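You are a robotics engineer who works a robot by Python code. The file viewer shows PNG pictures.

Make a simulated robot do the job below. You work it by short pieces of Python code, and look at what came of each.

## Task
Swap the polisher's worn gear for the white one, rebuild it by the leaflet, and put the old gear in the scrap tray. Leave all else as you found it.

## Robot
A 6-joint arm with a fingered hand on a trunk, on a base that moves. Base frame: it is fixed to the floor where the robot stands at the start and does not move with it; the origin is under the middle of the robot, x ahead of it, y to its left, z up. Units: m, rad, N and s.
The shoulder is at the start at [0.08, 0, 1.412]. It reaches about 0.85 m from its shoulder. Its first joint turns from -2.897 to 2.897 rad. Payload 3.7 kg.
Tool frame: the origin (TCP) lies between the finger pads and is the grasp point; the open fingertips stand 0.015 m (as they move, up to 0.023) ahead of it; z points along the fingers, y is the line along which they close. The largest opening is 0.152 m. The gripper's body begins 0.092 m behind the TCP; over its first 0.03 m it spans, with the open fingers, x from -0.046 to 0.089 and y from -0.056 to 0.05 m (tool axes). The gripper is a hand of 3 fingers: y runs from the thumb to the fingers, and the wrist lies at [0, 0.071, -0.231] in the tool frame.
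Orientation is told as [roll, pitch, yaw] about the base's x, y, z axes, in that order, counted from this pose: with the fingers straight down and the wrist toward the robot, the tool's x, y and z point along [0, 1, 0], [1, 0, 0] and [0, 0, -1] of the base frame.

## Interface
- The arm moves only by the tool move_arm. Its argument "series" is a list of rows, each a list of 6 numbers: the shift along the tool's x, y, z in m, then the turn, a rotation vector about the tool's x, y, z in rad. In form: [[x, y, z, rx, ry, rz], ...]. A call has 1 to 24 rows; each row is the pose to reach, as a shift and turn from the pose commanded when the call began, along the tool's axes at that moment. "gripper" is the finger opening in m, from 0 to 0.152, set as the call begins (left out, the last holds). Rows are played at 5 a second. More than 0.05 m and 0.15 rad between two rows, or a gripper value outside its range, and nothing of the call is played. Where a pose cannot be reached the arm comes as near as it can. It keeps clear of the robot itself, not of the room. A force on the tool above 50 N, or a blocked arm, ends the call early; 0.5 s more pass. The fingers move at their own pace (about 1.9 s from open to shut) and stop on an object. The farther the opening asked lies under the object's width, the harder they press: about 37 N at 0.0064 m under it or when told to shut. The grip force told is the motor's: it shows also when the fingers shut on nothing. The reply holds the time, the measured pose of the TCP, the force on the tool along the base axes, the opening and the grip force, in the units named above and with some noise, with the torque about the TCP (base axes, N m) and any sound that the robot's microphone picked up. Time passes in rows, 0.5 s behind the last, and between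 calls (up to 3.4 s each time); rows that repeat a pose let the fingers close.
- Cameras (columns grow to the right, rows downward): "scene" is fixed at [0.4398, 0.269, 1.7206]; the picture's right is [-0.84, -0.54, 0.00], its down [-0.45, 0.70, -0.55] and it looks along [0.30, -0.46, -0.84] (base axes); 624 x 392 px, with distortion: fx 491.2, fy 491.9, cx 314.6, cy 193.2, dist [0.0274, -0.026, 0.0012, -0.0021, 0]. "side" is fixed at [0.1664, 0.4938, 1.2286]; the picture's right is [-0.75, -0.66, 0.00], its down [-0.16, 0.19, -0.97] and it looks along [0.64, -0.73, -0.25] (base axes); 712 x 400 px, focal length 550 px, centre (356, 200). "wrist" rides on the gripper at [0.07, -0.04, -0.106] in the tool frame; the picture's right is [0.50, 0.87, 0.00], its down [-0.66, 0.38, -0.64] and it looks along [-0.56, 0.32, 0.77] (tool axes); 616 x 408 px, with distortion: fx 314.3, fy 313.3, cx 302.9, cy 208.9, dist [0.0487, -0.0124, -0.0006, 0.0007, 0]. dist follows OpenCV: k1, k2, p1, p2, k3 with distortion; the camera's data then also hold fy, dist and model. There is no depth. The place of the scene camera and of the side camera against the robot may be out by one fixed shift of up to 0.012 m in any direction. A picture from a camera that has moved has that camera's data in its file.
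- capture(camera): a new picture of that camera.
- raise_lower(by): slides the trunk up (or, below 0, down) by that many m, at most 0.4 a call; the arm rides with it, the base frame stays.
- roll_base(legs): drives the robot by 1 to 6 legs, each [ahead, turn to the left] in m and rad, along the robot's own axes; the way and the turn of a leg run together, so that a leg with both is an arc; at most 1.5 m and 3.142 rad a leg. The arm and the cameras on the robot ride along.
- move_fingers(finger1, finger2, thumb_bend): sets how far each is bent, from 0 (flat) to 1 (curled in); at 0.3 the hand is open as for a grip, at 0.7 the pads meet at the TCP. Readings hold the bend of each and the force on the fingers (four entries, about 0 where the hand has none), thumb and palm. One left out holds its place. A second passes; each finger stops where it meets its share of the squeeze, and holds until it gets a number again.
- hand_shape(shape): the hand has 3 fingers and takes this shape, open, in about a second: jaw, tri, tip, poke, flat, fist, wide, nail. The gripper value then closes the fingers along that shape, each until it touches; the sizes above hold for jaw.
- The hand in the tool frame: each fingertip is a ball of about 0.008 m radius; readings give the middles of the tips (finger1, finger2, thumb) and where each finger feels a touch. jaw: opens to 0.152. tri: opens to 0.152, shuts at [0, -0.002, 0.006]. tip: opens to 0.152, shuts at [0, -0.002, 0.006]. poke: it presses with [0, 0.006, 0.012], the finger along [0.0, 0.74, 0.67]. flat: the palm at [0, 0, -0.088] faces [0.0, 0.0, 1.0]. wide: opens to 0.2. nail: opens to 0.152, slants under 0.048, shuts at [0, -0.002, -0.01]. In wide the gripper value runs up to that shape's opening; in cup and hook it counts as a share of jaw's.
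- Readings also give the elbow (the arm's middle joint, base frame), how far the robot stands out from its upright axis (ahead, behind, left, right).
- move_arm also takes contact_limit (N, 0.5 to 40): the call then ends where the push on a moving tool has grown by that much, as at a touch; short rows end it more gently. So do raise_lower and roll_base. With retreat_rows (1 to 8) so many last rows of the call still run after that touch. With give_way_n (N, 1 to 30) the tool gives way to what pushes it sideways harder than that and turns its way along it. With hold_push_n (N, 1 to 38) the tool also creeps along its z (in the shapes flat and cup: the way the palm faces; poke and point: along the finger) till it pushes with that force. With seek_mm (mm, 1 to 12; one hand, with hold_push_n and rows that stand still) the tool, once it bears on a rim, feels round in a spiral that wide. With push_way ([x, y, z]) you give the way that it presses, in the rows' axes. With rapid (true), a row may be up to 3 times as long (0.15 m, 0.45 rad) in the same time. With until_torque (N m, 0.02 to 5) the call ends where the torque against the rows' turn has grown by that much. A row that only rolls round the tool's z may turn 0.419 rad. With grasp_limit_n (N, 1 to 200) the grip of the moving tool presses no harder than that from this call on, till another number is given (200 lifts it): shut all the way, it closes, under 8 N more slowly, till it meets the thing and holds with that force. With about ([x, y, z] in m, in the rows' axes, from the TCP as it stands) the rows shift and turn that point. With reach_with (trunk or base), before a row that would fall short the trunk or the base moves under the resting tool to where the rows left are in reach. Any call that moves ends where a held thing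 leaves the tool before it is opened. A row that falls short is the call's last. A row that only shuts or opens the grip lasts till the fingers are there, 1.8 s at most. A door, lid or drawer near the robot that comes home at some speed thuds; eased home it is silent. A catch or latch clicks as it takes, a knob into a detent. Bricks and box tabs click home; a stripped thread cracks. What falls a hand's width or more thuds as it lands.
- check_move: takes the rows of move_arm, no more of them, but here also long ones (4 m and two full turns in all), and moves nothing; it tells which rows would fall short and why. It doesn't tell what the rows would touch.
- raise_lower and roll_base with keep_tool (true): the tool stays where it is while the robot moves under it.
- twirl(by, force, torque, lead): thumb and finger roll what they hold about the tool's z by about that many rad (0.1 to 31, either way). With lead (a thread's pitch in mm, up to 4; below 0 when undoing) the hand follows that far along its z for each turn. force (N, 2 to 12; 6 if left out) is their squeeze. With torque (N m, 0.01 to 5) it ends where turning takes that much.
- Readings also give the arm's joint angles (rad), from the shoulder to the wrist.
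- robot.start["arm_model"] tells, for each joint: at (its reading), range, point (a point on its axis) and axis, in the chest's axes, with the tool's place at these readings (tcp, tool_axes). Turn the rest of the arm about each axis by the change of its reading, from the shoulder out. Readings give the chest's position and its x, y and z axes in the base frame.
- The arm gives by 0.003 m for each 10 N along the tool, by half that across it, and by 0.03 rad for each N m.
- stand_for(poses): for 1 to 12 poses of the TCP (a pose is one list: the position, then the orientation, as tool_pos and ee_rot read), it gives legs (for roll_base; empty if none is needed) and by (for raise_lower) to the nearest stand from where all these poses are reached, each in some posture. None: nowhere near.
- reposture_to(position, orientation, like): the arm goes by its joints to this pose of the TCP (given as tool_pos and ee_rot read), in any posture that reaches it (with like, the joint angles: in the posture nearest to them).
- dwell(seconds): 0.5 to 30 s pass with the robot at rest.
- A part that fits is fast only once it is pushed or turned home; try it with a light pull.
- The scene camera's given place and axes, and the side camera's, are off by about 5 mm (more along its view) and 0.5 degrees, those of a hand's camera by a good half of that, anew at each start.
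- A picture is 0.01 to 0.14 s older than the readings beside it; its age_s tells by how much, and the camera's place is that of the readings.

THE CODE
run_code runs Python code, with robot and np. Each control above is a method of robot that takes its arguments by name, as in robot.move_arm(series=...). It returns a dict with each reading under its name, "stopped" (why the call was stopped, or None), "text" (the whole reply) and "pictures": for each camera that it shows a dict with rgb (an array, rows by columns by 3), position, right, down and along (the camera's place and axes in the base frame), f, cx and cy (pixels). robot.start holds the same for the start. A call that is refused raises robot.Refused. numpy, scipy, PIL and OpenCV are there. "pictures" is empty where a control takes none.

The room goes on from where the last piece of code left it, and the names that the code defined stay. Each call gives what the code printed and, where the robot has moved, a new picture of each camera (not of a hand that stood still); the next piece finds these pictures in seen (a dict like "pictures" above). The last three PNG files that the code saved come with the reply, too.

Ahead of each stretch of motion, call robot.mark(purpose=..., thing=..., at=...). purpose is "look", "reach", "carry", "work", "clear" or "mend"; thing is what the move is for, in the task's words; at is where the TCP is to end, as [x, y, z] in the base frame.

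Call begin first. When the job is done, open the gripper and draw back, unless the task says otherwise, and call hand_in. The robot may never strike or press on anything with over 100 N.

Request:
begin()

```text
The code runs in /workdir/runs/start0.
clock: 0.0
tool_pos: [0.412, -0.3514, 0.9221]
ee_rot: [0.002, 0.0, 0.001]
contact_force: [0.3, 0.5, 0.6]
wrist_torque: [0.0, 0.02, -0.02]
grip_width: 0.1519
gripper_force: 0.0
shape: jaw
bend: [0.3, 0.3, 0.3]
finger forces: [0.0, 0.0, 0.0, 0.0, 0.0, 0.0]
fingertips: [[0.0731, 0.0422, 0.0063], [-0.0732, 0.0423, 0.0058], [-0.0005, -0.0841, 0.0055]]
joint angles: [0.717, 0.831, 0.0, 0.663, -0.485, -2.011, -0.81]
elbow: [0.2884, -0.1801, 1.2067]
trunk travel left (down, up): [-0.773, 0.067]
robot x, y, heading: [0.0004, 0.0002, -0.001]
stands out: [0.545, 0.268, 0.304, 0.436]
chest position: [0.0, 0.0009, 1.4121]
chest axes: [[1.0, 0.0, 0.0], [0.0, 1.0, 0.0001], [0.0, -0.0001, 1.0]]
at 0 s; pictures: scene, wrist, side
```

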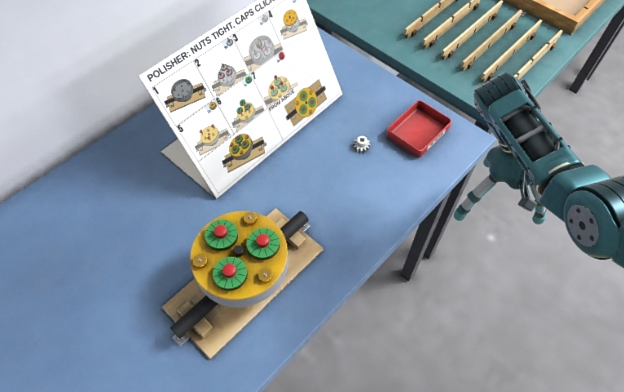

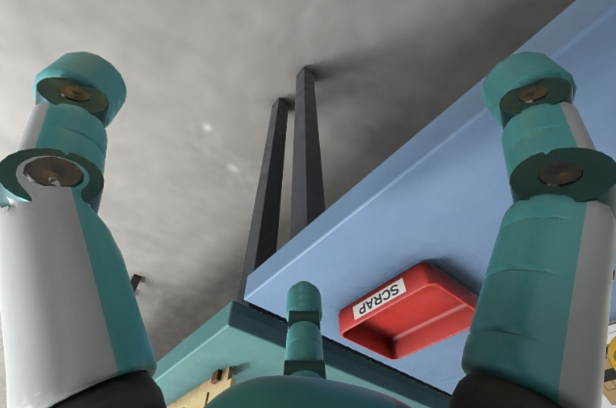

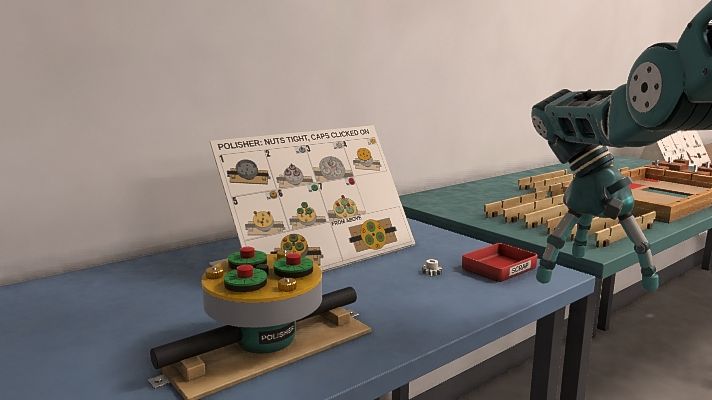

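```python
import numpy as np, cv2, os
from PIL import Image
print(os.getcwd())
st=robot.start
for k,v in st.items():
    if k=='pictures':
        for c,p in v.items():
            print(c,{a:(b if a!='rgb' else b.shape) for a,b in p.items()})
    else: print(k,v)
def crop(img,x0,y0,x1,y1,s,name):
    im=Image.fromarray(img[y0:y1,x0:x1]).resize(((x1-x0)*s,(y1-y0)*s),Image.LANCZOS); im.save(name)
P=st['pictures']
crop(P['scene']['rgb'],130,0,360,200,5,'a.png')
crop(P['side']['rgb'],200,115,430,280,5,'b.png')
crop(P['scene']['rgb'],150,185,340,370,5,'c.png')
```

```text
/workdir/runs/start0
stopped None
text clock: 0.0
tool_pos: [0.412, -0.3514, 0.9221]
ee_rot: [0.002, 0.0, 0.001]
contact_force: [0.3, 0.5, 0.6]
wrist_torque: [0.0, 0.02, -0.02]
grip_width: 0.1519
gripper_force: 0.0
shape: jaw
bend: [0.3, 0.3, 0.3]
finger forces: [0.0, 0.0, 0.0, 0.0, 0.0, 0.0]
fingertips: [[0.0731, 0.0422, 0.0063], [-0.0732, 0.0423, 0.0058], [-0.0005, -0.0841, 0.0055]]
joint angles: [0.717, 0.831, 0.0, 0.663, -0.485, -2.011, -0.81]
elbow: [0.2884, -0.1801, 1.2067]
trunk travel left (down, up): [-0.773, 0.067]
robot x, y, heading: [0.0004, 0.0002, -0.001]
stands out: [0.545, 0.268, 0.304, 0.436]
chest position: [0.0, 0.0009, 1.4121]
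chest axes: [[1.0, 0.0, 0.0], [0.0, 1.0, 0.0001], [0.0, -0.0001, 1.0]]
clock 0.0
tool_pos [0.412, -0.3514, 0.9221]
ee_rot [0.002, 0.0, 0.001]
contact_force [0.3, 0.5, 0.6]
wrist_torque [0.0, 0.02, -0.02]
grip_width 0.1519
gripper_force 0.0
shape jaw
bend [0.3, 0.3, 0.3]
finger forces [0.0, 0.0, 0.0, 0.0, 0.0, 0.0]
fingertips [[0.0731, 0.0422, 0.0063], [-0.0732, 0.0423, 0.0058], [-0.0005, -0.0841, 0.0055]]
joint angles [0.717, 0.831, 0.0, 0.663, -0.485, -2.011, -0.81]
elbow [0.2884, -0.1801, 1.2067]
trunk travel left (down, up) [-0.773, 0.067]
robot x, y, heading [0.0004, 0.0002, -0.001]
stands out [0.545, 0.268, 0.304, 0.436]
chest position [0.0, 0.0009, 1.4121]
chest axes [[1.0, 0.0, 0.0], [0.0, 1.0, 0.0001], [0.0, -0.0001, 1.0]]
scene {'position': array([0.4398, 0.269 , 1.7206]), 'right': array([-0.8407, -0.5415,  0.    ]), 'down': array([-0.4535,  0.7041, -0.5465]), 'along': array([ 0.2959, -0.4594, -0.8375]), 'f': 491.2, 'cx': 314.6, 'cy': 193.2, 'fy': 491.9, 'dist': array([ 0.0274, -0.026 ,  0.0012, -0.0021,  0.    ]), 'model': 'radial', 'age_s': 0.048, 'rgb': (392, 624, 3)}
wrist {'position': array([ 0.3718, -0.2808,  1.0279]), 'right': array([ 8.659e-01,  5.001e-01, -3.000e-04]), 'down': array([ 0.3835, -0.6636,  0.6425]), 'along': array([ 0.3211, -0.5564, -0.7664]), 'f': 314.3, 'cx': 302.9, 'cy': 208.9, 'fy': 313.3, 'dist': array([ 0.0487, -0.0124, -0.0006,  0.0007,  0.    ]), 'model': 'radial', 'age_s': 0.036, 'rgb': (408, 616, 3)}
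side {'position': array([0.1664, 0.4938, 1.2286]), 'right': array([-0.7548, -0.656 ,  0.    ]), 'down': array([-0.1636,  0.1883, -0.9684]), 'along': array([ 0.6352, -0.7309, -0.2495]), 'f': 549.5, 'cx': 356.0, 'cy': 200.0, 'age_s': 0.019, 'rgb': (400, 712, 3)}
arm_model {'at': [0.71716, 0.83113, 0.0, 0.66392, -0.48555, -2.0101, -0.80966], 'range': [[-2.86234, 2.86234], [-1.15192, 2.16421], [0.0, 0.0], [0.03491, 2.56563], [-2.86234, 2.86234], [-2.00713, 0.95993], [-3.00197, 3.00197]], 'point': [[0.08, 0.0002, 0.0983], [0.08, 0.0002, 0.0001], [0.137, -0.0495, -0.0689], [0.2878, -0.1811, -0.2041], [0.3488, -0.2342, -0.2453], [0.4825, -0.3508, -0.2588], [0.4375, -0.3508, -0.3124]], 'axis': [[0.0, -0.0001, -1.0], [-0.6572, -0.7537, 0.0001], [0.0, 0.0, 0.0], [-0.6572, -0.7537, 0.0001], [0.7516, -0.6553, -0.0755], [-0.5547, -0.6897, 0.4655], [-0.6428, -0.0001, -0.7661]], 'slides': [False, False, False, False, False, False, False], 'tcp': [0.4118, -0.3509, -0.4893], 'tool_axes': [[0.0, 1.0, -0.0001], [1.0, 0.0, 0.0], [0.0, -0.0001, -1.0]]}
at 0 s; pictures: a.png, b.png, c.png
```

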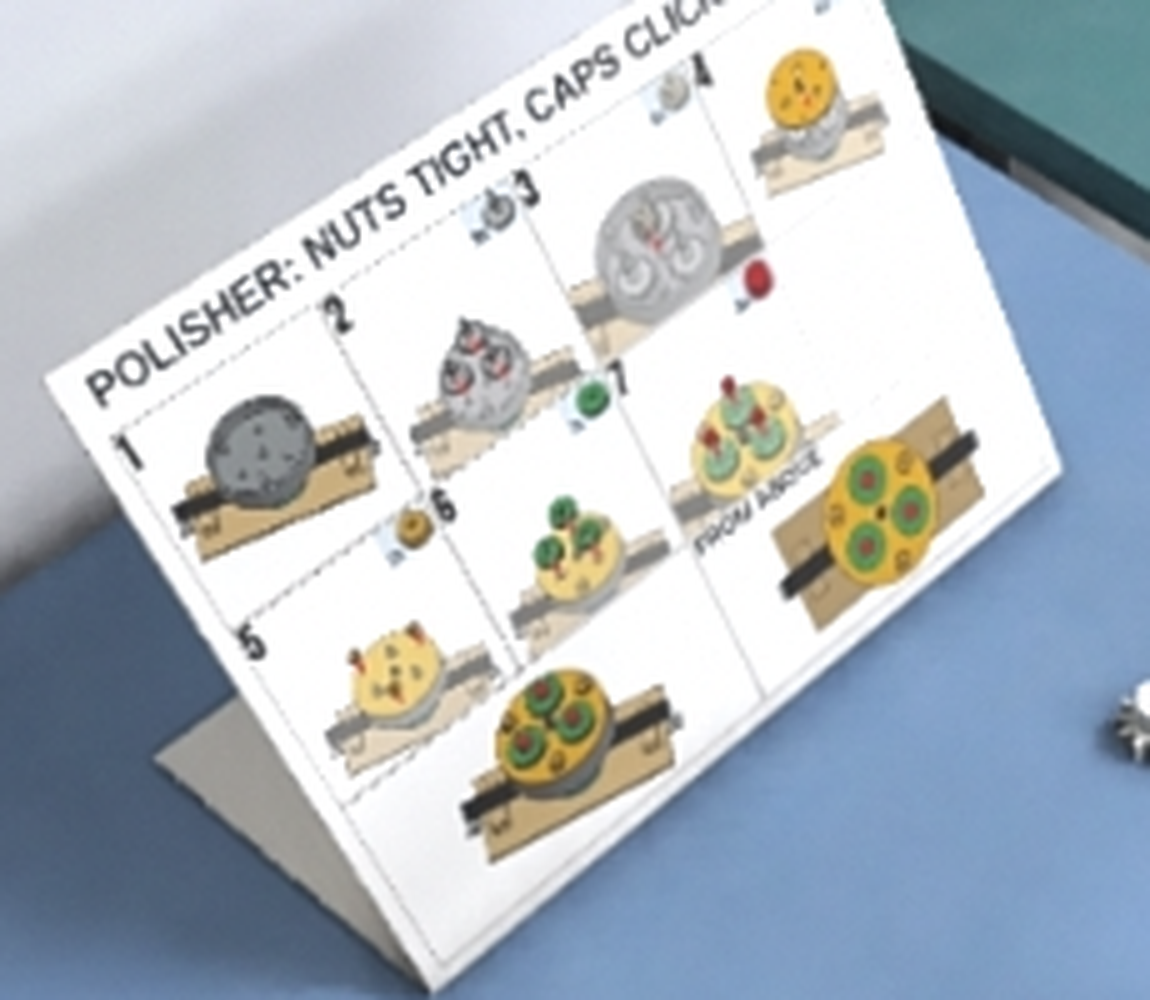

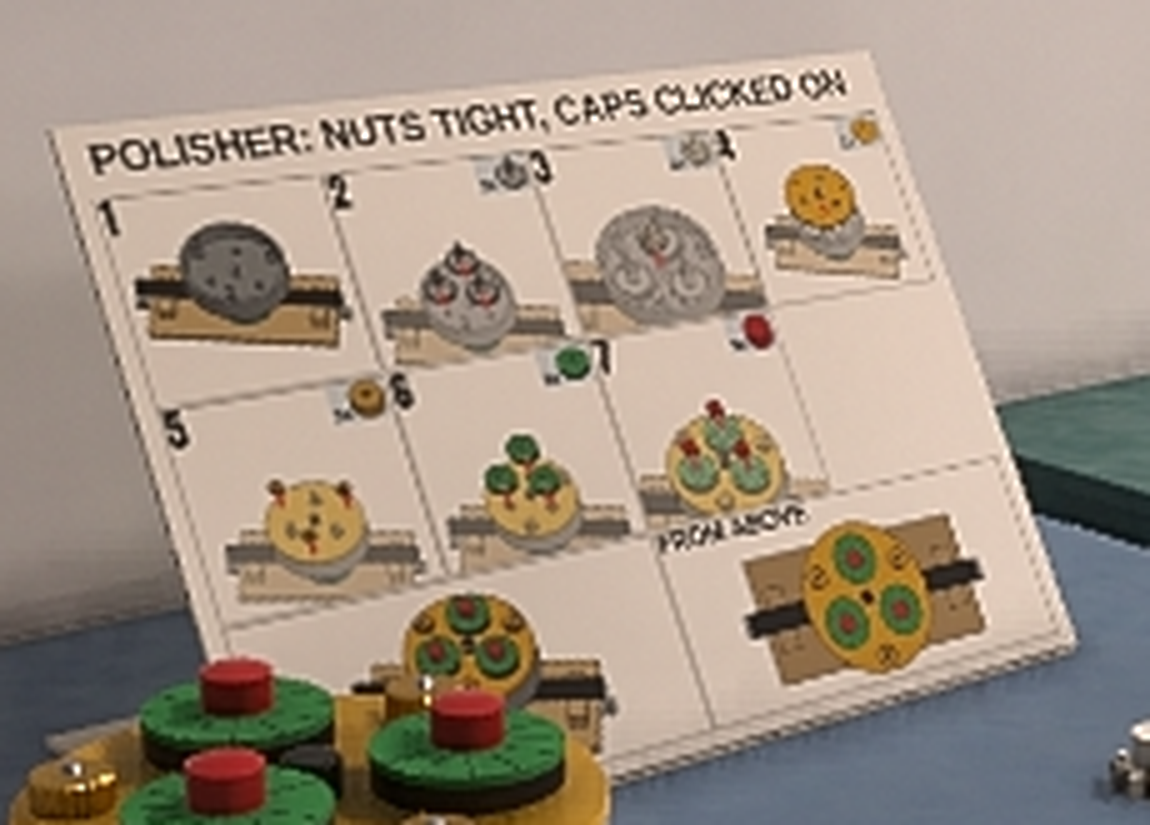

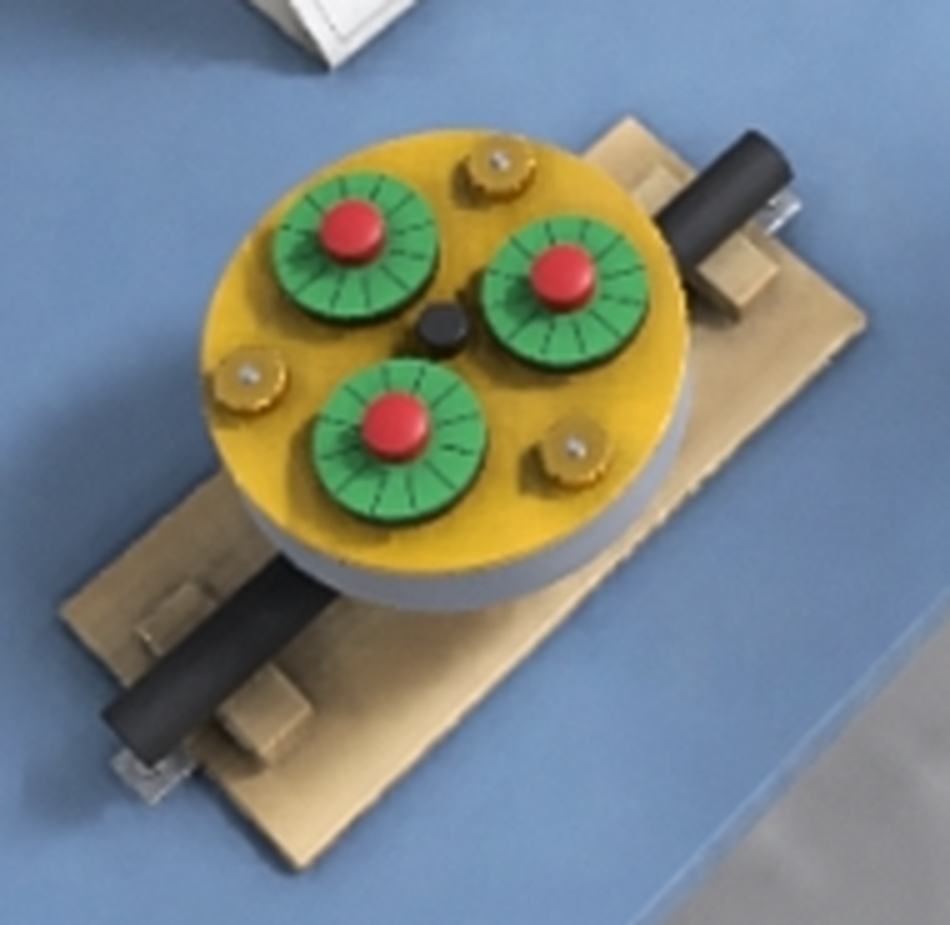

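```python
def avg(cam,n=8):
    ims=[];p=None
    for i in range(n):
        r=robot.capture(camera=cam); p=r['pictures'][cam]; ims.append(p['rgb'].astype(np.float32))
    q=dict(p); q['rgb']=np.clip(np.mean(ims,0)+0.5,0,255).astype(np.uint8); q['sd']=np.std(ims,0).mean()
    return q,r
S0,r=avg('scene'); D0,r=avg('side')
print(S0['sd'],D0['sd'],r['clock'])
crop(D0['rgb'],140,225,385,400,5,'a.png')
crop(D0['rgb'],400,225,560,300,7,'b.png')
crop(S0['rgb'],335,90,465,170,8,'c.png')
```

```text
Traceback (most recent call last):
  File "code2", line 9, in <module>
    print(S0['sd'],D0['sd'],r['clock'])
                            ~^^^^^^^^^
KeyError: 'clock'
at 0 s; pictures: none, as the robot has not moved
```

```python
print(S0['sd'],D0['sd'],r.keys(),r['text'])
crop(D0['rgb'],140,225,385,400,5,'a.png')
crop(D0['rgb'],400,225,560,300,7,'b.png')
crop(S0['rgb'],335,90,465,170,8,'c.png')
```

```text
0.7363661 0.6901427 dict_keys(['stopped', 'text', 'taken', 'pictures']) taken
at 0 s; pictures: a.png, b.png, c.png
```

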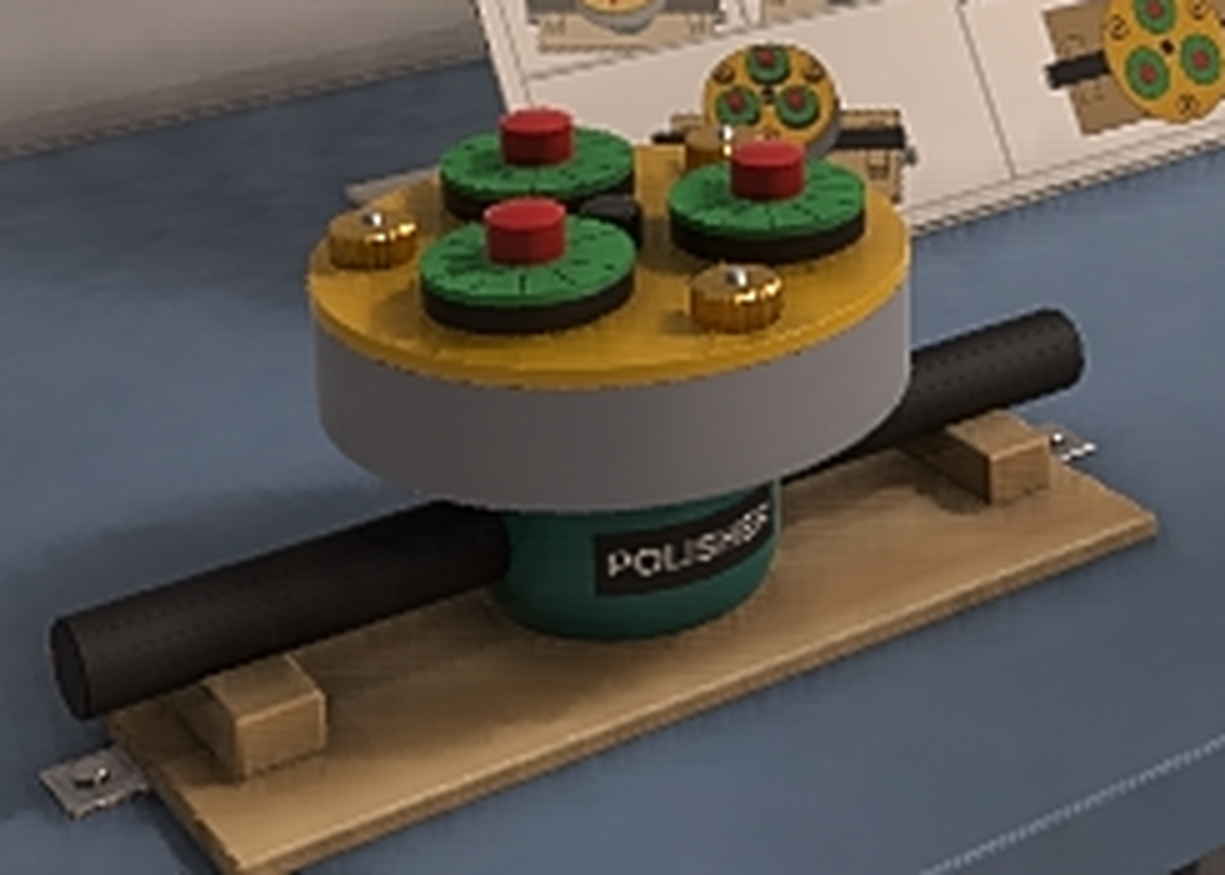

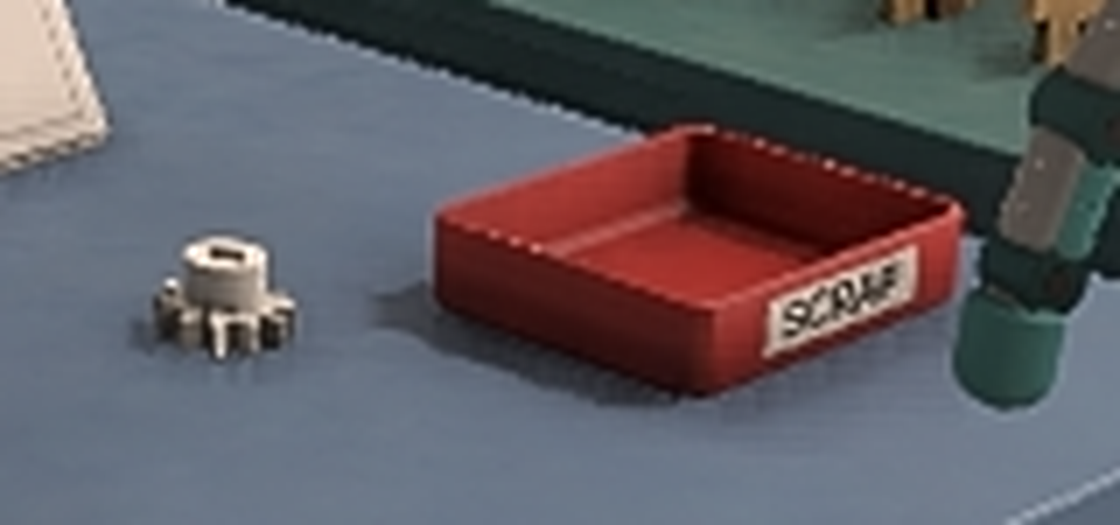

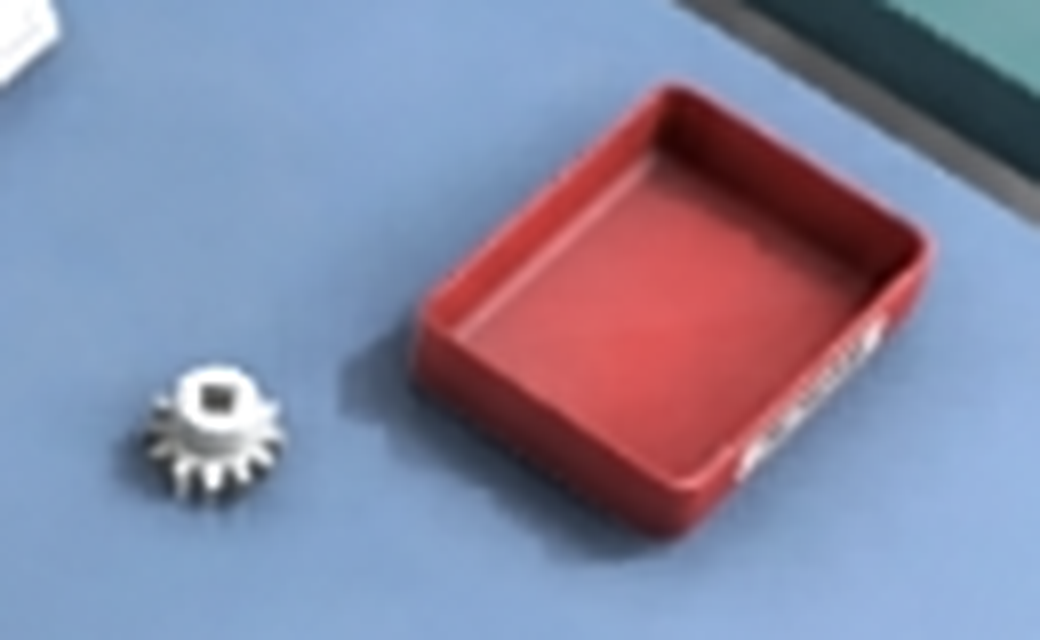

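```python
from scipy.spatial.transform import Rotation as Rot
from scipy.optimize import least_squares
def Kof(p): return np.array([[p['f'],0,p['cx']],[0,p.get('fy',p['f']),p['cy']],[0,0,1.]])
def dof(p): return np.array(p.get('dist',np.zeros(5)),float)
def Rof(p): return np.array([p['right'],p['down'],p['along']],float)
def ray(p,u,v):
    n=cv2.undistortPoints(np.array([[[u,v]]],float),Kof(p),dof(p))[0,0]
    d=Rof(p).T@np.array([n[0],n[1],1.]); return np.array(p['position'],float),d/np.linalg.norm(d)
def proj(p,X):
    X=np.atleast_2d(np.array(X,float)); Xc=(X-np.array(p['position']))@Rof(p).T
    x=Xc[:,0]/Xc[:,2];y=Xc[:,1]/Xc[:,2];k1,k2,p1,p2,k3=dof(p);r2=x*x+y*y
    f=1+k1*r2+k2*r2*r2+k3*r2**3
    xd=x*f+2*p1*x*y+p2*(r2+2*x*x); yd=y*f+p1*(r2+2*y*y)+2*p2*x*y
    K=Kof(p); return np.c_[K[0,0]*xd+K[0,2],K[1,1]*yd+K[1,2]]
def onz(p,u,v,z):
    o,d=ray(p,u,v); return o+d*(z-o[2])/d[2]
def tri(obs):
    A=np.zeros((3,3));b=np.zeros(3);rs=[]
    for p,u,v in obs:
        o,d=ray(p,u,v);M=np.eye(3)-np.outer(d,d);A+=M;b+=M@o;rs.append((o,M))
    X=np.linalg.solve(A,b); return X,[float(np.linalg.norm(M@(X-o))) for o,M in rs]
def cp(x0,y0,s,u,v): return (x0+(u+.5)/s-.5, y0+(v+.5)/s-.5)
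sc=lambda u,v: cp(150,185,5,u,v)
sd=lambda u,v: cp(140,225,5,u,v)
np.set_printoptions(precision=4,suppress=True,linewidth=160)
pts={'capA':(sc(352,228),sd(536,120)),'capB':(sc(563,272),sd(768,152)),'capC':(sc(396,423),sd(525,211)),
'nut1':(sc(249,374),sd(374,215)),'nut2':(sc(575,447),sd(737,271)),'nut3':(sc(499,160),sd(728,130)),
'knob':(sc(442,322),sd(606,205)),
'board_r':(sc(866,318),sd(1157,515)),'board_f':(sc(299,862),sd(243,872)),
'gear':(cp(335,90,8,217,397),cp(400,225,7,226,253)),
'tray1':(cp(335,90,8,683,487),cp(400,225,7,712,312)),'tray2':(cp(335,90,8,424,312),cp(400,225,7,436,216)),
'tray3':(cp(335,90,8,675,85),cp(400,225,7,692,127)),'tray4':(cp(335,90,8,930,243),cp(400,225,7,962,208)),
'leafR':(cp(130,0,5,1062,468),cp(200,115,5,1076,645)),'leafTL':(cp(130,0,5,45,375),cp(200,115,5,50,128)),
}
T={}
for k,(a,b) in pts.items():
    X,e=tri([(S0,*a),(D0,*b)]);T[k]=X;print(k,X,np.round(e,4))
```

```text
capA [0.8129 0.0032 0.9473] [0.0007 0.0007]
capB [ 0.7387 -0.0236  0.9473] [0.0002 0.0002]
capC [0.7522 0.0545 0.9484] [0.0007 0.0007]
nut1 [0.8126 0.0634 0.9342] [0.0004 0.0004]
nut2 [0.6999 0.0243 0.9353] [0.0001 0.0001]
nut3 [ 0.7913 -0.0539  0.9336] [0.0002 0.0002]
knob [0.7694 0.0115 0.9332] [0.0015 0.0015]
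board_r [ 0.6734 -0.1255  0.8117] [0.0004 0.0004]
board_f [0.7308 0.1698 0.8084] [0.0004 0.0004]
gear [ 0.7443 -0.4077  0.8271] [0.0003 0.0003]
tray1 [ 0.6132 -0.4503  0.8297] [0.0017 0.0017]
tray2 [ 0.7077 -0.4653  0.8315] [0.0002 0.0002]
tray3 [ 0.6857 -0.5857  0.8333] [0.0006 0.0006]
tray4 [ 0.5922 -0.5709  0.8323] [0.0009 0.0009]
leafR [ 0.8704 -0.529   0.8042] [0.0004 0.0004]
leafTL [ 1.0863 -0.1291  1.0732] [0.0016 0.0016]
at 0 s; pictures: none, as the robot has not moved
```

```python
def ortho(p,z,xc,yc,hx,hy,res,name=None,grid=None):
    # picture: up = +x, left = +y
    nx=int(2*hx/res);ny=int(2*hy/res)
    xs=xc+hx-(np.arange(nx)+.5)*res; ys=yc+hy-(np.arange(ny)+.5)*res
    XX,YY=np.meshgrid(xs,ys,indexing='ij')
    uv=proj(p,np.c_[XX.ravel(),YY.ravel(),np.full(XX.size,z)]).astype(np.float32)
    im=cv2.remap(p['rgb'],uv[:,0].reshape(nx,ny),uv[:,1].reshape(nx,ny),cv2.INTER_CUBIC)
    im=np.ascontiguousarray(im)
    if grid:
        for x in np.arange(np.ceil((xc-hx)/grid)*grid,xc+hx,grid):
            r_=int((xc+hx-x)/res); cv2.line(im,(0,r_),(12,r_),(255,255,0),1); cv2.putText(im,'%.3f'%x,(14,r_+4),0,0.4,(255,255,0),1)
            for y in np.arange(np.ceil((yc-hy)/grid)*grid,yc+hy,grid):
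                c_=int((yc+hy-y)/res); cv2.drawMarker(im,(c_,r_),(255,255,0),cv2.MARKER_CROSS,5,1)
        for y in np.arange(np.ceil((yc-hy)/grid)*grid,yc+hy,grid):
            c_=int((yc+hy-y)/res); cv2.putText(im,'%.3f'%y,(c_-20,12),0,0.4,(255,255,0),1)
    if name: Image.fromarray(im).save(name)
    return im
ortho(S0,0.803,0.85,-0.05,0.35,0.62,0.001,'a.png',0.1)
ortho(S0,0.92,0.768,0.011,0.1,0.1,0.00025,'b.png',0.025)
am=st['arm_model']
```

```text
at 0 s; pictures: a.png, b.png
```

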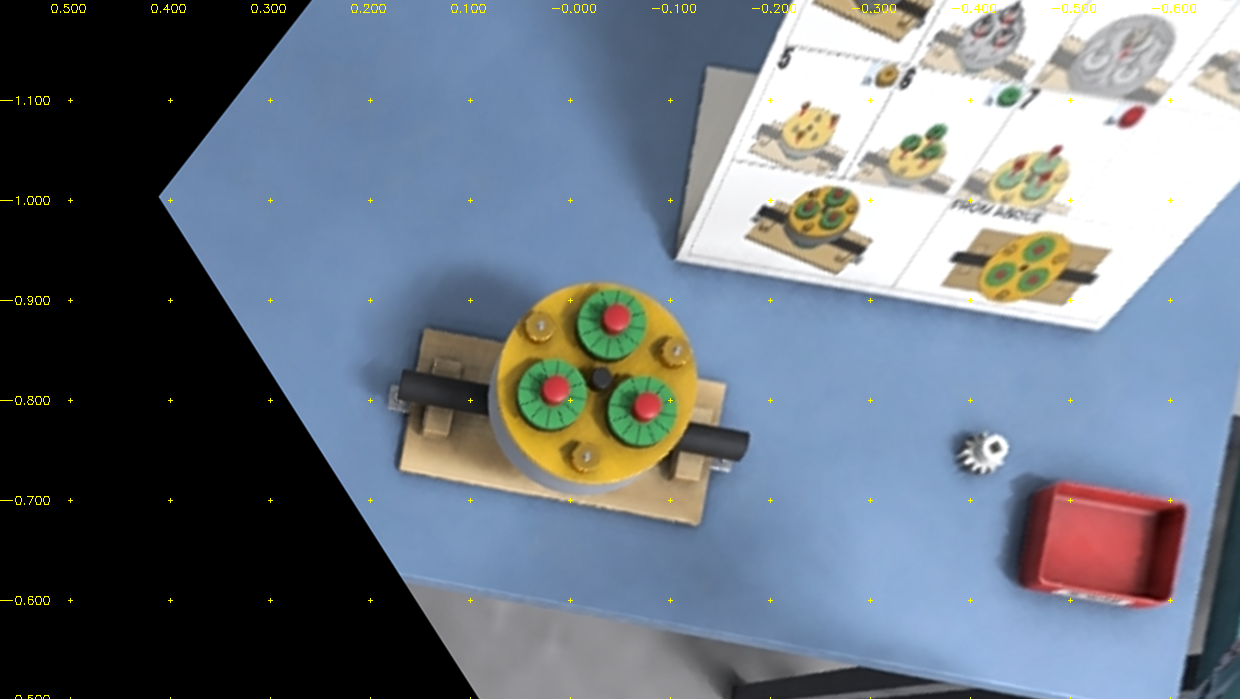

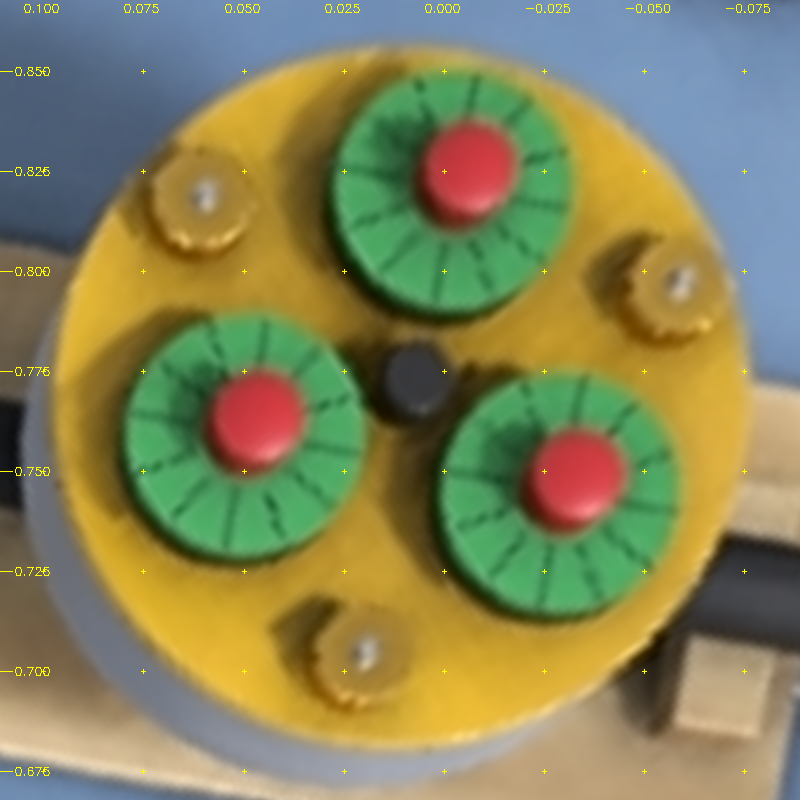

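```python
AX=np.array(am['axis']);PT=np.array(am['point']);AT=np.array(am['at']);RG=np.array(am['range'])
TC=np.array(am['tcp']);TA=np.array(am['tool_axes']).T
R0=np.array([[0,1,0],[1,0,0],[0,0,-1.]]).T
JI=[0,1,3,4,5,6]
def fk(q):
    R=np.eye(3);t=np.zeros(3);pts=[]
    for i in JI:
        pts.append(R@PT[i]+t)
        Ri=Rot.from_rotvec(AX[i]/np.linalg.norm(AX[i])*(q[i]-AT[i])).as_matrix()
        t=t+R@(PT[i]-Ri@PT[i]);R=R@Ri
    return R@TC+t,R@TA,pts
def Rrpy(r): return Rot.from_euler('xyz',r).as_matrix()@R0
def ik(pos,R,base,cz,q0):
    Rb=Rot.from_euler('z',base[2]).as_matrix();p=Rb.T@(np.array(pos)-[base[0],base[1],cz]);Rt=Rb.T@R
    def f(x):
        q=np.zeros(7);q[JI]=x;a,b,_=fk(q);return np.r_[a-p,0.2*Rot.from_matrix(b@Rt.T).as_rotvec()]
    lo=RG[JI,0];hi=RG[JI,1]
    s=least_squares(f,np.clip(np.array(q0)[JI],lo+1e-3,hi-1e-3),bounds=(lo,hi),max_nfev=40)
    q=np.zeros(7);q[JI]=s.x;return q,np.linalg.norm(s.fun)
for base,cz in [((0.24,-0.08,-0.6),1.412),((0.24,-0.08,-0.6),1.30)]:
  for nm,pos in [('farnut',(0.81,0.063,0.93)),('near',(0.64,-0.2,0.82))]:
    print(base,cz,nm)
    for sgn in (1,-1):
        q=AT.copy()
        for yaw in np.arange(0,241,20)*sgn:
            q,e=ik(pos,Rrpy([0,0,np.radians(yaw)]),base,cz,q)
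            print('  ',yaw,np.round(q[JI],2),round(e,4))
```

```text
(0.24, -0.08, -0.6) 1.412 farnut
   0 [-0.92  1.07  0.24  0.21 -1.85  0.32] 0.0307
   20 [-0.96  1.07  0.24  0.01 -1.88  0.01] 0.033
   40 [-1.    1.07  0.24 -0.2  -1.85 -0.3 ] 0.0309
   60 [-1.03  1.06  0.24 -0.39 -1.78 -0.6 ] 0.0245
   80 [-1.06  1.05  0.24 -0.55 -1.67 -0.88] 0.0144
   100 [-1.08  1.04  0.24 -0.66 -1.53 -1.15] 0.0014
   120 [-1.09  1.12  0.03 -0.74 -1.27 -1.33] 0.0113
   140 [-1.09  1.11  0.03 -0.76 -1.09 -1.62] 0.0264
   160 [-1.06  1.11  0.03 -0.68 -0.9  -1.97] 0.04
   180 [-1.02  1.11  0.03 -0.44 -0.72 -2.46] 0.0498
   200 [-0.98  1.11  0.03 -0.12 -0.64 -3.  ] 0.0545
   220 [-1.07  1.09  0.03 -0.28 -0.6  -3.  ] 0.0839
   240 [-1.14  1.04  0.03 -0.47 -0.52 -3.  ] 0.1282
   0 [-0.92  1.07  0.24  0.21 -1.85  0.32] 0.0307
   -20 [-0.88  1.06  0.24  0.4  -1.78  0.61] 0.0242
   -40 [-0.85  1.05  0.24  0.55 -1.67  0.89] 0.014
   -60 [-0.83  1.04  0.24  0.66 -1.52  1.16] 0.0009
   -80 [-0.82  1.12  0.03  0.75 -1.27  1.35] 0.0119
   -100 [-0.83  1.11  0.03  0.76 -1.08  1.63] 0.027
   -120 [-0.85  1.11  0.03  0.67 -0.89  1.99] 0.0405
   -140 [-0.9   1.11  0.03  0.43 -0.72  2.48] 0.0501
   -160 [-0.93  1.11  0.03  0.13 -0.64  3.  ] 0.055
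   -180 [-0.84  1.09  0.03  0.29 -0.6   3.  ] 0.0858
   -200 [-0.77  1.04  0.03  0.48 -0.51  3.  ] 0.1302
   -220 [-0.73  0.95  0.03  0.75 -0.31  3.  ] 0.1739
   -240 [-1.    1.07  0.03  2.47  0.96  1.69] 0.0649
(0.24, -0.08, -0.6) 1.412 near
   0 [-0.41  0.52  0.75 -0.13 -2.01 -0.2 ] 0.0312
   20 [-0.46  0.36  1.06 -0.34 -2.01 -0.56] 0.0237
   40 [-0.52  0.28  1.25 -0.52 -2.01 -0.89] 0.0028
   60 [-0.56  0.22  1.35 -0.64 -1.87 -1.18] 0.0
   80 [-0.58  0.14  1.45 -0.69 -1.69 -1.46] 0.0
   100 [-0.58  0.07  1.55 -0.69 -1.48 -1.75] 0.0
   120 [-0.55  0.    1.63 -0.6  -1.26 -2.06] 0.0
   140 [-0.49 -0.05  1.68 -0.42 -1.06 -2.45] 0.0
   160 [-0.41 -0.08  1.71 -0.13 -0.95 -2.94] 0.0
   180 [-0.54 -0.1   1.71 -0.21 -0.88 -3.  ] 0.0465
   200 [-0.69 -0.17  1.69 -0.36 -0.75 -3.  ] 0.096
   220 [-0.82 -0.26  1.64 -0.55 -0.53 -3.  ] 0.1407
   240 [-0.86 -0.33  1.52 -0.83 -0.23 -3.  ] 0.1789
   0 [-0.41  0.52  0.75 -0.13 -2.01 -0.2 ] 0.0312
   -20 [-0.36  0.54  0.71  0.08 -2.01  0.12] 0.0315
   -40 [-0.31  0.4   0.98  0.29 -2.01  0.47] 0.027
   -60 [-0.25  0.3   1.21  0.48 -2.01  0.81] 0.0093
   -80 [-0.2   0.24  1.32  0.61 -1.92  1.11] 0.0
   -100 [-0.18  0.16  1.42  0.68 -1.74  1.39] 0.0
   -120 [-0.17  0.09  1.52  0.69 -1.54  1.67] 0.0
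   -140 [-0.19  0.02  1.61  0.63 -1.32  1.97] 0.0
   -160 [-0.24 -0.04  1.67  0.48 -1.11  2.34] 0.0
   -180 [-0.32 -0.07  1.71  0.22 -0.97  2.8 ] 0.0
   -200 [-0.26 -0.09  1.71  0.17 -0.91  3.  ] 0.0327
   -220 [-0.11 -0.15  1.7   0.32 -0.79  3.  ] 0.0832
   -240 [ 0.03 -0.24  1.66  0.5  -0.6   3.  ] 0.1293
(0.24, -0.08, -0.6) 1.3 farnut
   0 [-0.92  1.31  0.07  0.22 -2.01  0.35] 0.0098
   20 [-0.96  1.33  0.03  0.01 -2.01  0.01] 0.0131
   40 [-1.    1.31  0.07 -0.21 -2.01 -0.33] 0.0101
   60 [-1.03  1.26  0.19 -0.42 -2.01 -0.68] 0.002
   80 [-1.06  1.32  0.03 -0.56 -1.81 -0.94] 0.0068
   100 [-1.08  1.31  0.03 -0.66 -1.67 -1.22] 0.0204
   120 [-1.09  1.31  0.03 -0.71 -1.5  -1.5 ] 0.0358
   140 [-1.09  1.31  0.03 -0.68 -1.33 -1.8 ] 0.0513
   160 [-1.06  1.31  0.03 -0.57 -1.16 -2.16] 0.065
   180 [-1.02  1.32  0.03 -0.34 -1.02 -2.6 ] 0.0748
   200 [-0.99  1.32  0.03 -0.12 -0.96 -3.  ] 0.0799
   220 [-1.07  1.3   0.03 -0.23 -0.93 -3.  ] 0.1092
   240 [-1.15  1.27  0.03 -0.37 -0.88 -3.  ] 0.1561
   0 [-0.92  1.31  0.07  0.22 -2.01  0.35] 0.0098
   -20 [-0.88  1.25  0.2   0.43 -2.01  0.7 ] 0.0016
   -40 [-0.85  1.32  0.03  0.56 -1.8   0.95] 0.0073
   -60 [-0.83  1.31  0.03  0.66 -1.66  1.23] 0.021
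   -80 [-0.82  1.31  0.03  0.71 -1.5   1.51] 0.0364
   -100 [-0.83  1.31  0.03  0.68 -1.32  1.82] 0.0519
   -120 [-0.86  1.31  0.03  0.56 -1.15  2.18] 0.0655
   -140 [-0.9   1.32  0.03  0.33 -1.01  2.62] 0.075
   -160 [-0.92  1.32  0.03  0.12 -0.96  3.  ] 0.0804
   -180 [-0.84  1.3   0.03  0.24 -0.93  3.  ] 0.1111
   -200 [-0.76  1.27  0.03  0.38 -0.87  3.  ] 0.1584
   -220 [-0.68  1.2   0.03  0.56 -0.78  3.  ] 0.2093
   -240 [-0.63  1.09  0.03  0.85 -0.57  3.  ] 0.2576
(0.24, -0.08, -0.6) 1.3 near
   0 [-0.41  1.01  0.03 -0.13 -2.01 -0.19] 0.0798
   20 [-0.48  1.02  0.03 -0.32 -2.01 -0.47] 0.0834
   40 [-0.53  1.01  0.03 -0.48 -1.93 -0.73] 0.0915
   60 [-0.58  1.    0.03 -0.61 -1.82 -0.99] 0.1029
   80 [-0.61  0.99  0.03 -0.71 -1.69 -1.24] 0.1167
   100 [-0.63  0.99  0.03 -0.76 -1.53 -1.51] 0.1321
   120 [-0.61  0.99  0.03 -0.73 -1.35 -1.83] 0.1476
   140 [-0.55  1.    0.03 -0.56 -1.16 -2.25] 0.161
   160 [-0.43  1.02  0.03 -0.18 -1.02 -2.87] 0.1688
   180 [-0.51  1.01  0.03 -0.2  -0.99 -3.  ] 0.1762
   200 [-0.63  0.97  0.03 -0.33 -0.95 -3.  ] 0.1966
   220 [-0.75  0.92  0.03 -0.49 -0.89 -3.  ] 0.2257
   240 [-0.86  0.83  0.03 -0.69 -0.79 -3.  ] 0.2579
   0 [-0.41  1.01  0.03 -0.13 -2.01 -0.19] 0.0798
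   -20 [-0.36  1.01  0.03  0.07 -2.01  0.11] 0.0795
   -40 [-0.3   1.02  0.03  0.27 -2.01  0.4 ] 0.0818
   -60 [-0.24  1.01  0.03  0.44 -1.95  0.66] 0.089
   -80 [-0.19  1.    0.03  0.58 -1.85  0.92] 0.0995
   -100 [-0.16  0.99  0.03  0.69 -1.73  1.18] 0.1128
   -120 [-0.13  0.99  0.03  0.75 -1.58  1.44] 0.1278
   -140 [-0.14  0.99  0.03  0.74 -1.4   1.73] 0.1435
   -160 [-0.18  1.    0.03  0.62 -1.21  2.12] 0.1578
   -180 [-0.29  1.01  0.03  0.31 -1.04  2.68] 0.1675
   -200 [-0.28  1.01  0.03  0.16 -1.    3.  ] 0.1728
   -220 [-0.16  0.98  0.03  0.29 -0.96  3.  ] 0.1901
   -240 [-0.04  0.94  0.03  0.44 -0.91  3.  ] 0.2174
at 0 s; pictures: none, as the robot has not moved
```

```python
RG2=RG.copy();RG2[3,0]=0.26
def ik(pos,R,base,cz,q0=None):
    Rb=Rot.from_euler('z',base[2]).as_matrix();p=Rb.T@(np.array(pos)-[base[0],base[1],cz]);Rt=Rb.T@R
    def f(x):
        q=np.zeros(7);q[JI]=x;a,b,_=fk(q);return np.r_[a-p,0.2*Rot.from_matrix(b@Rt.T).as_rotvec()]
    lo=RG2[JI,0];hi=RG2[JI,1]
    if q0 is None:
        az=np.arctan2(p[1],p[0]-0.08); yw=np.arctan2(Rt[1,1],Rt[0,1]); rel=(yw-az+np.pi)%(2*np.pi)-np.pi
        q0=np.array([-az,0.5,0,1.1,-0.6*np.sin(rel),-1.5,-rel*0.95])
    s=least_squares(f,np.clip(np.array(q0)[JI],lo+1e-3,hi-1e-3),bounds=(lo,hi),max_nfev=30)
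    q=np.zeros(7);q[JI]=s.x;return q,np.linalg.norm(s.fun)
sites={'farnut':(0.813,0.063,0.93),'farnut_up':(0.813,0.063,0.99),'nearnut_up':(0.70,0.024,0.99),'capA':(0.813,0.003,0.95),'mid':(0.768,0.011,0.90),
'lid':(0.79,-0.27,0.82),'p1':(0.62,-0.18,0.81),'p1up':(0.62,-0.18,0.90),'p3':(0.60,-0.38,0.81),'gear':(0.744,-0.408,0.82),'tray':(0.65,-0.52,0.83)}
yaws=np.arange(-220,-29,15)
import time
t0=time.time()
print('      ',yaws)
for base,cz in [((0.27,-0.09,-0.64),1.412),((0.27,-0.09,-0.64),1.36),((0.30,-0.10,-0.64),1.412)]:
    print(base,cz)
    for nm,pos in sites.items():
        s=''
        for yw in yaws:
            q,e=ik(pos,Rrpy([0,0,np.radians(yw)]),base,cz)
            s+=(' %4.1f'%q[3] if e<5e-4 else '    .')+('!' if e<5e-4 and q[5]<-1.9 else ' ')
        print('%10s'%nm,s)
print(time.time()-t0)
print(robot.stand_for(poses=[[0.813,0.063,0.93,0,0,-1.6],[0.65,-0.52,0.83,0,0,-2.6],[0.744,-0.408,0.82,0,0,-2.6],[0.62,-0.18,0.81,0,0,-2.0],[0.79,-0.27,0.82,0,0,-2.0]]))
```

```text
[-220 -205 -190 -175 -160 -145 -130 -115 -100  -85  -70  -55  -40]
(0.27, -0.09, -0.64) 1.412
    farnut   1.1   1.2   1.3   1.3     .   1.4   1.3   1.2   1.1   1.0   0.9   0.6     . 
 farnut_up   1.3   1.4   1.5   1.5     .   1.5   1.5   1.4   1.3   1.2   1.1   0.9!    . 
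nearnut_up   1.9   1.9   2.0   2.0     .   2.0   2.0   2.0   1.9   1.8!    .     .     . 
      capA   1.3   1.4   1.5   1.5     .   1.5   1.5   1.4   1.3   1.2   1.0   0.9!  0.7!
       mid   1.4   1.5   1.5   1.6     .   1.6   1.5   1.5   1.4   1.3   1.2   1.0   0.9!
       lid   1.1   1.2   1.2   1.1   1.1   1.0   0.9   0.7   0.3     .     .     .     . 
        p1   1.8   1.8     .   1.8   1.8   1.8   1.7   1.7   1.6   1.5   1.5!    .     . 
      p1up   2.1   2.1     .   2.1   2.1   2.1   2.0   2.0   1.9!    .     .     .     . 
        p3     .   1.6   1.6   1.5   1.5   1.4   1.3   1.2   1.1!  1.1!    .     .     . 
      gear   1.1   1.1   1.0   1.0   0.9   0.7   0.3     .     .     .     .     .     . 
      tray   1.1   1.1   1.0   0.9   0.7   0.3     .     .     .     .     .     .     . 
(0.27, -0.09, -0.64) 1.36
    farnut   1.3   1.4   1.4   1.5     .   1.5   1.5   1.4   1.3   1.2   1.1   0.9!  0.7!
 farnut_up   1.4   1.5   1.6   1.6     .   1.6   1.6   1.5   1.4   1.3   1.2!    .     . 
nearnut_up   2.0!  2.0!  2.1   2.1     .   2.1   2.1   2.1   2.0!    .     .     .     . 
      capA   1.5   1.6   1.6   1.6     .   1.6   1.6   1.5   1.4   1.3   1.2!    .     . 
       mid   1.5   1.6   1.7   1.7     .   1.7   1.7   1.6   1.5   1.4   1.3!    .     . 
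       lid   1.4   1.4   1.4   1.4   1.3   1.2   1.1   1.0   0.9   0.7   0.4     .     . 
        p1   2.0   2.0     .   2.0   2.0   2.0   1.9   1.9   1.8     .     .     .     . 
      p1up   2.3   2.3     .   2.3   2.3   2.2   2.2   2.1!    .     .     .     .     . 
        p3     .   1.8   1.8   1.7   1.7   1.6   1.5   1.4!    .     .     .     .     . 
      gear   1.3   1.3   1.3   1.2   1.1   1.0   0.9   0.7     .     .     .     .     . 
      tray   1.3   1.3   1.2   1.1   1.0   0.9   0.6     .     .     .     .     .     . 
(0.3, -0.1, -0.64) 1.412
    farnut   1.2   1.3   1.4   1.5     .   1.5   1.5   1.4   1.3   1.2   1.1   0.9   0.8!
 farnut_up   1.4   1.5   1.6   1.6     .   1.6   1.6   1.5   1.5   1.4   1.3   1.1!    . 
nearnut_up   1.9!  2.0   2.1   2.1     .     .   2.1   2.1   2.0   1.9!    .     .     . 
      capA   1.5   1.5   1.6   1.6     .   1.6   1.6   1.5   1.4   1.4   1.2   1.1!    . 
       mid   1.5   1.6   1.6   1.7     .   1.7   1.6   1.6   1.5   1.4   1.3   1.2!    . 
       lid   1.3   1.3   1.3   1.3   1.3   1.2   1.1   1.0   0.8   0.6   0.3     .     . 
        p1   1.9   1.9     .   1.9   1.9   1.8   1.8   1.7   1.7   1.6   1.6!    .     . 
      p1up   2.2   2.2     .   2.2   2.2   2.2   2.1   2.1   2.0!    .     .     .     . 
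        p3     .   1.7   1.7   1.6   1.6   1.5   1.4   1.3   1.3!    .     .     .     . 
      gear   1.3   1.2   1.2   1.2   1.1   0.9   0.8   0.6     .     .     .     .     . 
      tray   1.2   1.2   1.1   1.0   0.9   0.7   0.5     .     .     .     .     .     . 
18.12496542930603
{'stopped': None, 'text': 'legs: [[0.0, -0.38], [0.4039, 0.0], [0.0, 0.38]]\nby: -0.1', 'legs': [[0.0, -0.38], [0.4039, 0.0], [0.0, 0.38]], 'by': -0.1, 'pictures': {}}
at 0 s; pictures: scene, wrist, side
```

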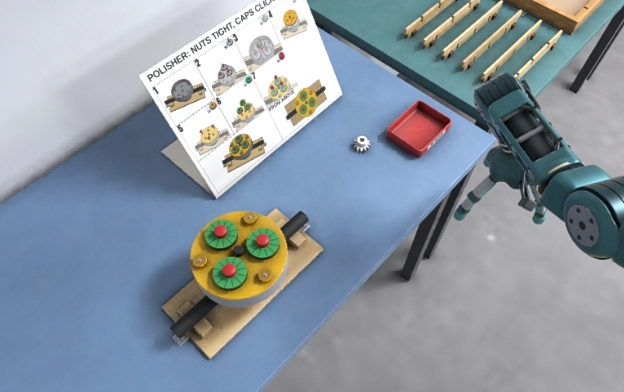

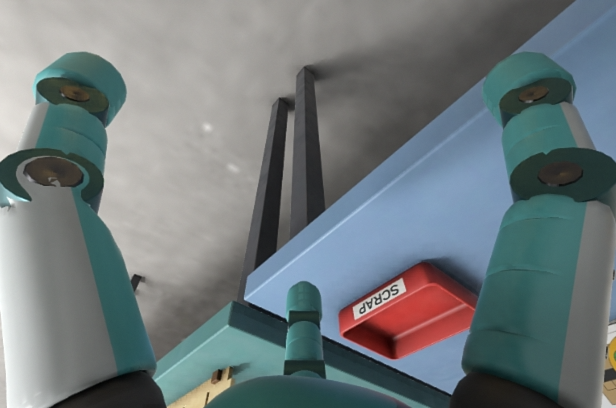

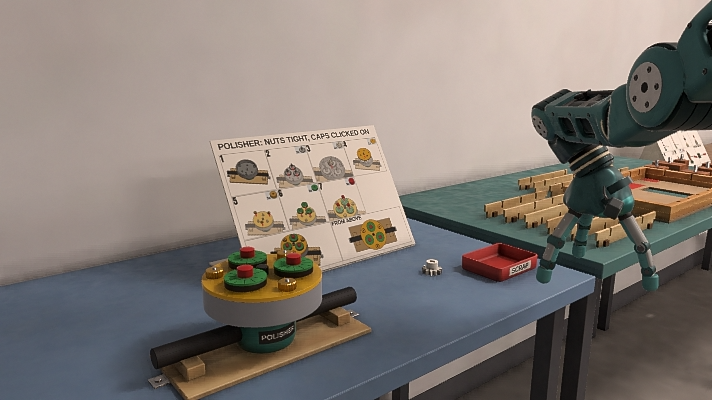

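```python
yaws=np.arange(-190,-39,15)
sites={'farnut':(0.813,0.063,0.93),'farnut_up':(0.813,0.063,0.99),'nearnut_up':(0.70,0.024,0.98),'capA':(0.813,0.003,0.95),'capBup':(0.739,-0.024,0.985),'mid':(0.768,0.011,0.90),
'lid':(0.79,-0.27,0.82),'lidup':(0.79,-0.27,0.95),'p1':(0.62,-0.18,0.81),'p1up':(0.62,-0.18,0.90),'p3':(0.60,-0.38,0.81),'gear':(0.744,-0.408,0.82),'tray':(0.65,-0.52,0.83)}
print('          ',yaws)
for base,cz in [((0.27,-0.18,-0.15),1.412),((0.25,-0.20,-0.15),1.39)]:
    print(base,cz)
    for nm,pos in sites.items():
        s=''
        for yw in yaws:
            q,e=ik(pos,Rrpy([0,0,np.radians(yw)]),base,cz)
            s+=(' %4.1f'%q[3] if e<5e-4 else '    .')+('!' if e<5e-4 and q[5]<-1.9 else ' ')
        print('%10s'%nm,s)
def drive(legs):
    x=y=h=0
    for d,t in legs:
        for i in range(200):
            h+=t/400;x+=d/200*np.cos(h);y+=d/200*np.sin(h);h+=t/400
    return np.array([x,y,h])
s=least_squares(lambda v:drive([[v[0],v[1]],[v[2],v[3]]])-[0.27,-0.18,-0.15],[0.15,-1,0.2,0.85]);print(s.x,drive(s.x.reshape(2,2)))
```

```text
[-190 -175 -160 -145 -130 -115 -100  -85  -70  -55  -40]
(0.27, -0.18, -0.15) 1.412
    farnut   1.2   1.3   1.3     .   1.3   1.2   1.1   1.0   0.8   0.6     . 
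 farnut_up   1.4   1.4   1.5     .   1.4   1.4   1.3   1.2   1.1   0.9   0.7!
nearnut_up   1.9   1.9   2.0     .   2.0   1.9   1.9   1.8   1.7!    .     . 
      capA   1.4   1.5     .   1.5   1.5   1.4   1.3   1.2   1.1   0.9   0.8!
    capBup   1.9   1.9     .   1.9   1.9   1.9   1.8   1.7     .     .     . 
       mid   1.5   1.5     .   1.5   1.5   1.5   1.4   1.3   1.2   1.1   0.9!
       lid     .   1.3   1.3   1.2   1.1   1.0   0.8   0.7   0.3     .     . 
     lidup     .   1.7   1.7   1.7   1.6   1.5   1.4!    .     .     .     . 
        p1   1.9     .   1.8   1.8   1.8   1.7   1.7   1.6   1.6!    .     . 
      p1up   2.2     .   2.2   2.2   2.1   2.1   2.0     .     .     .     . 
        p3   1.7   1.7   1.6   1.6   1.5   1.4   1.4!    .     .     .     . 
      gear   1.3   1.2   1.2   1.1   0.9   0.8   0.6     .     .     .     . 
      tray   1.3   1.2   1.1   1.0   0.9   0.7   0.4     .     .     .     . 
(0.25, -0.2, -0.15) 1.39
    farnut   1.1   1.2   1.2     .   1.2   1.1   1.0   0.9   0.6     .     . 
 farnut_up   1.3   1.3   1.4     .   1.3   1.3   1.2   1.1   0.9   0.7     . 
nearnut_up   1.8   1.9   1.9     .   1.9   1.9   1.8   1.7   1.6!    .     . 
      capA   1.4   1.4     .   1.4   1.4   1.3   1.2   1.1   1.0   0.8   0.5 
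    capBup   1.8   1.9     .   1.9   1.8   1.8   1.7   1.6   1.5!    .     . 
       mid   1.4   1.5   1.5   1.5   1.4   1.4   1.3   1.2   1.1   0.9   0.8 
       lid     .   1.3   1.3   1.2   1.1   1.0   0.9   0.7   0.4     .     . 
     lidup     .   1.7   1.7   1.6   1.6   1.5   1.4!    .     .     .     . 
        p1   1.9     .   1.9   1.9   1.8   1.8   1.7   1.7   1.6!    .     . 
      p1up   2.2     .   2.2   2.2   2.1   2.1   2.0     .     .     .     . 
        p3   1.8   1.8   1.7   1.7   1.6   1.5   1.5!    .     .     .     . 
      gear   1.3   1.3   1.2   1.1   1.0   0.9   0.7   0.5     .     .     . 
      tray   1.4   1.3   1.2   1.1   1.0   0.9   0.7   0.6   0.3     .     . 
[ 0.1115 -1.0751  0.2265  0.9251] [ 0.27 -0.18 -0.15]
at 0 s; pictures: none, as the robot has not moved
```

```python
s=least_squares(lambda v:np.r_[drive([[v[0],v[1]],[v[2],v[3]]])-[0.255,-0.20,-0.15],0.01*(v[1]+1.05)],[0.08,-1.05,0.26,0.9]);legs=s.x.reshape(2,2).round(4).tolist();print(legs,drive(legs))
robot.mark(purpose='reach',thing='polisher',at=[0.61,-0.609,0.922])
r=robot.roll_base(legs=legs);print(r['text'])
```

```text
[[-0.2947, -1.05], [0.6248, 0.9]] [ 0.255 -0.2   -0.15 ]
clock: 6.6
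tool_pos: [0.6067, -0.6198, 0.9221]
ee_rot: [0.0, 0.001, -0.164]
contact_force: [0.7, 0.5, 0.4]
wrist_torque: [0.02, 0.05, -0.02]
grip_width: 0.1519
gripper_force: 0.1
shape: jaw
bend: [0.3, 0.3, 0.3]
finger forces: [0.0, 0.0, 0.1, 0.0, 0.0, 0.1]
fingertips: [[0.0731, 0.0422, 0.0063], [-0.0732, 0.0423, 0.0058], [-0.0005, -0.0841, 0.0055]]
joint angles: [0.717, 0.831, 0.0, 0.667, -0.485, -2.012, -0.81]
elbow: [0.5089, -0.4326, 1.2085]
trunk travel left (down, up): [-0.773, 0.067]
robot x, y, heading: [0.2571, -0.2086, -0.164]
stands out: [0.546, 0.268, 0.304, 0.436]
chest position: [0.2565, -0.2069, 1.4122]
chest axes: [[0.9867, -0.1628, -0.0008], [0.1628, 0.9867, 0.0], [0.0008, -0.0002, 1.0]]
cut short: leg 2
at 7 s; pictures: scene, wrist, side
```

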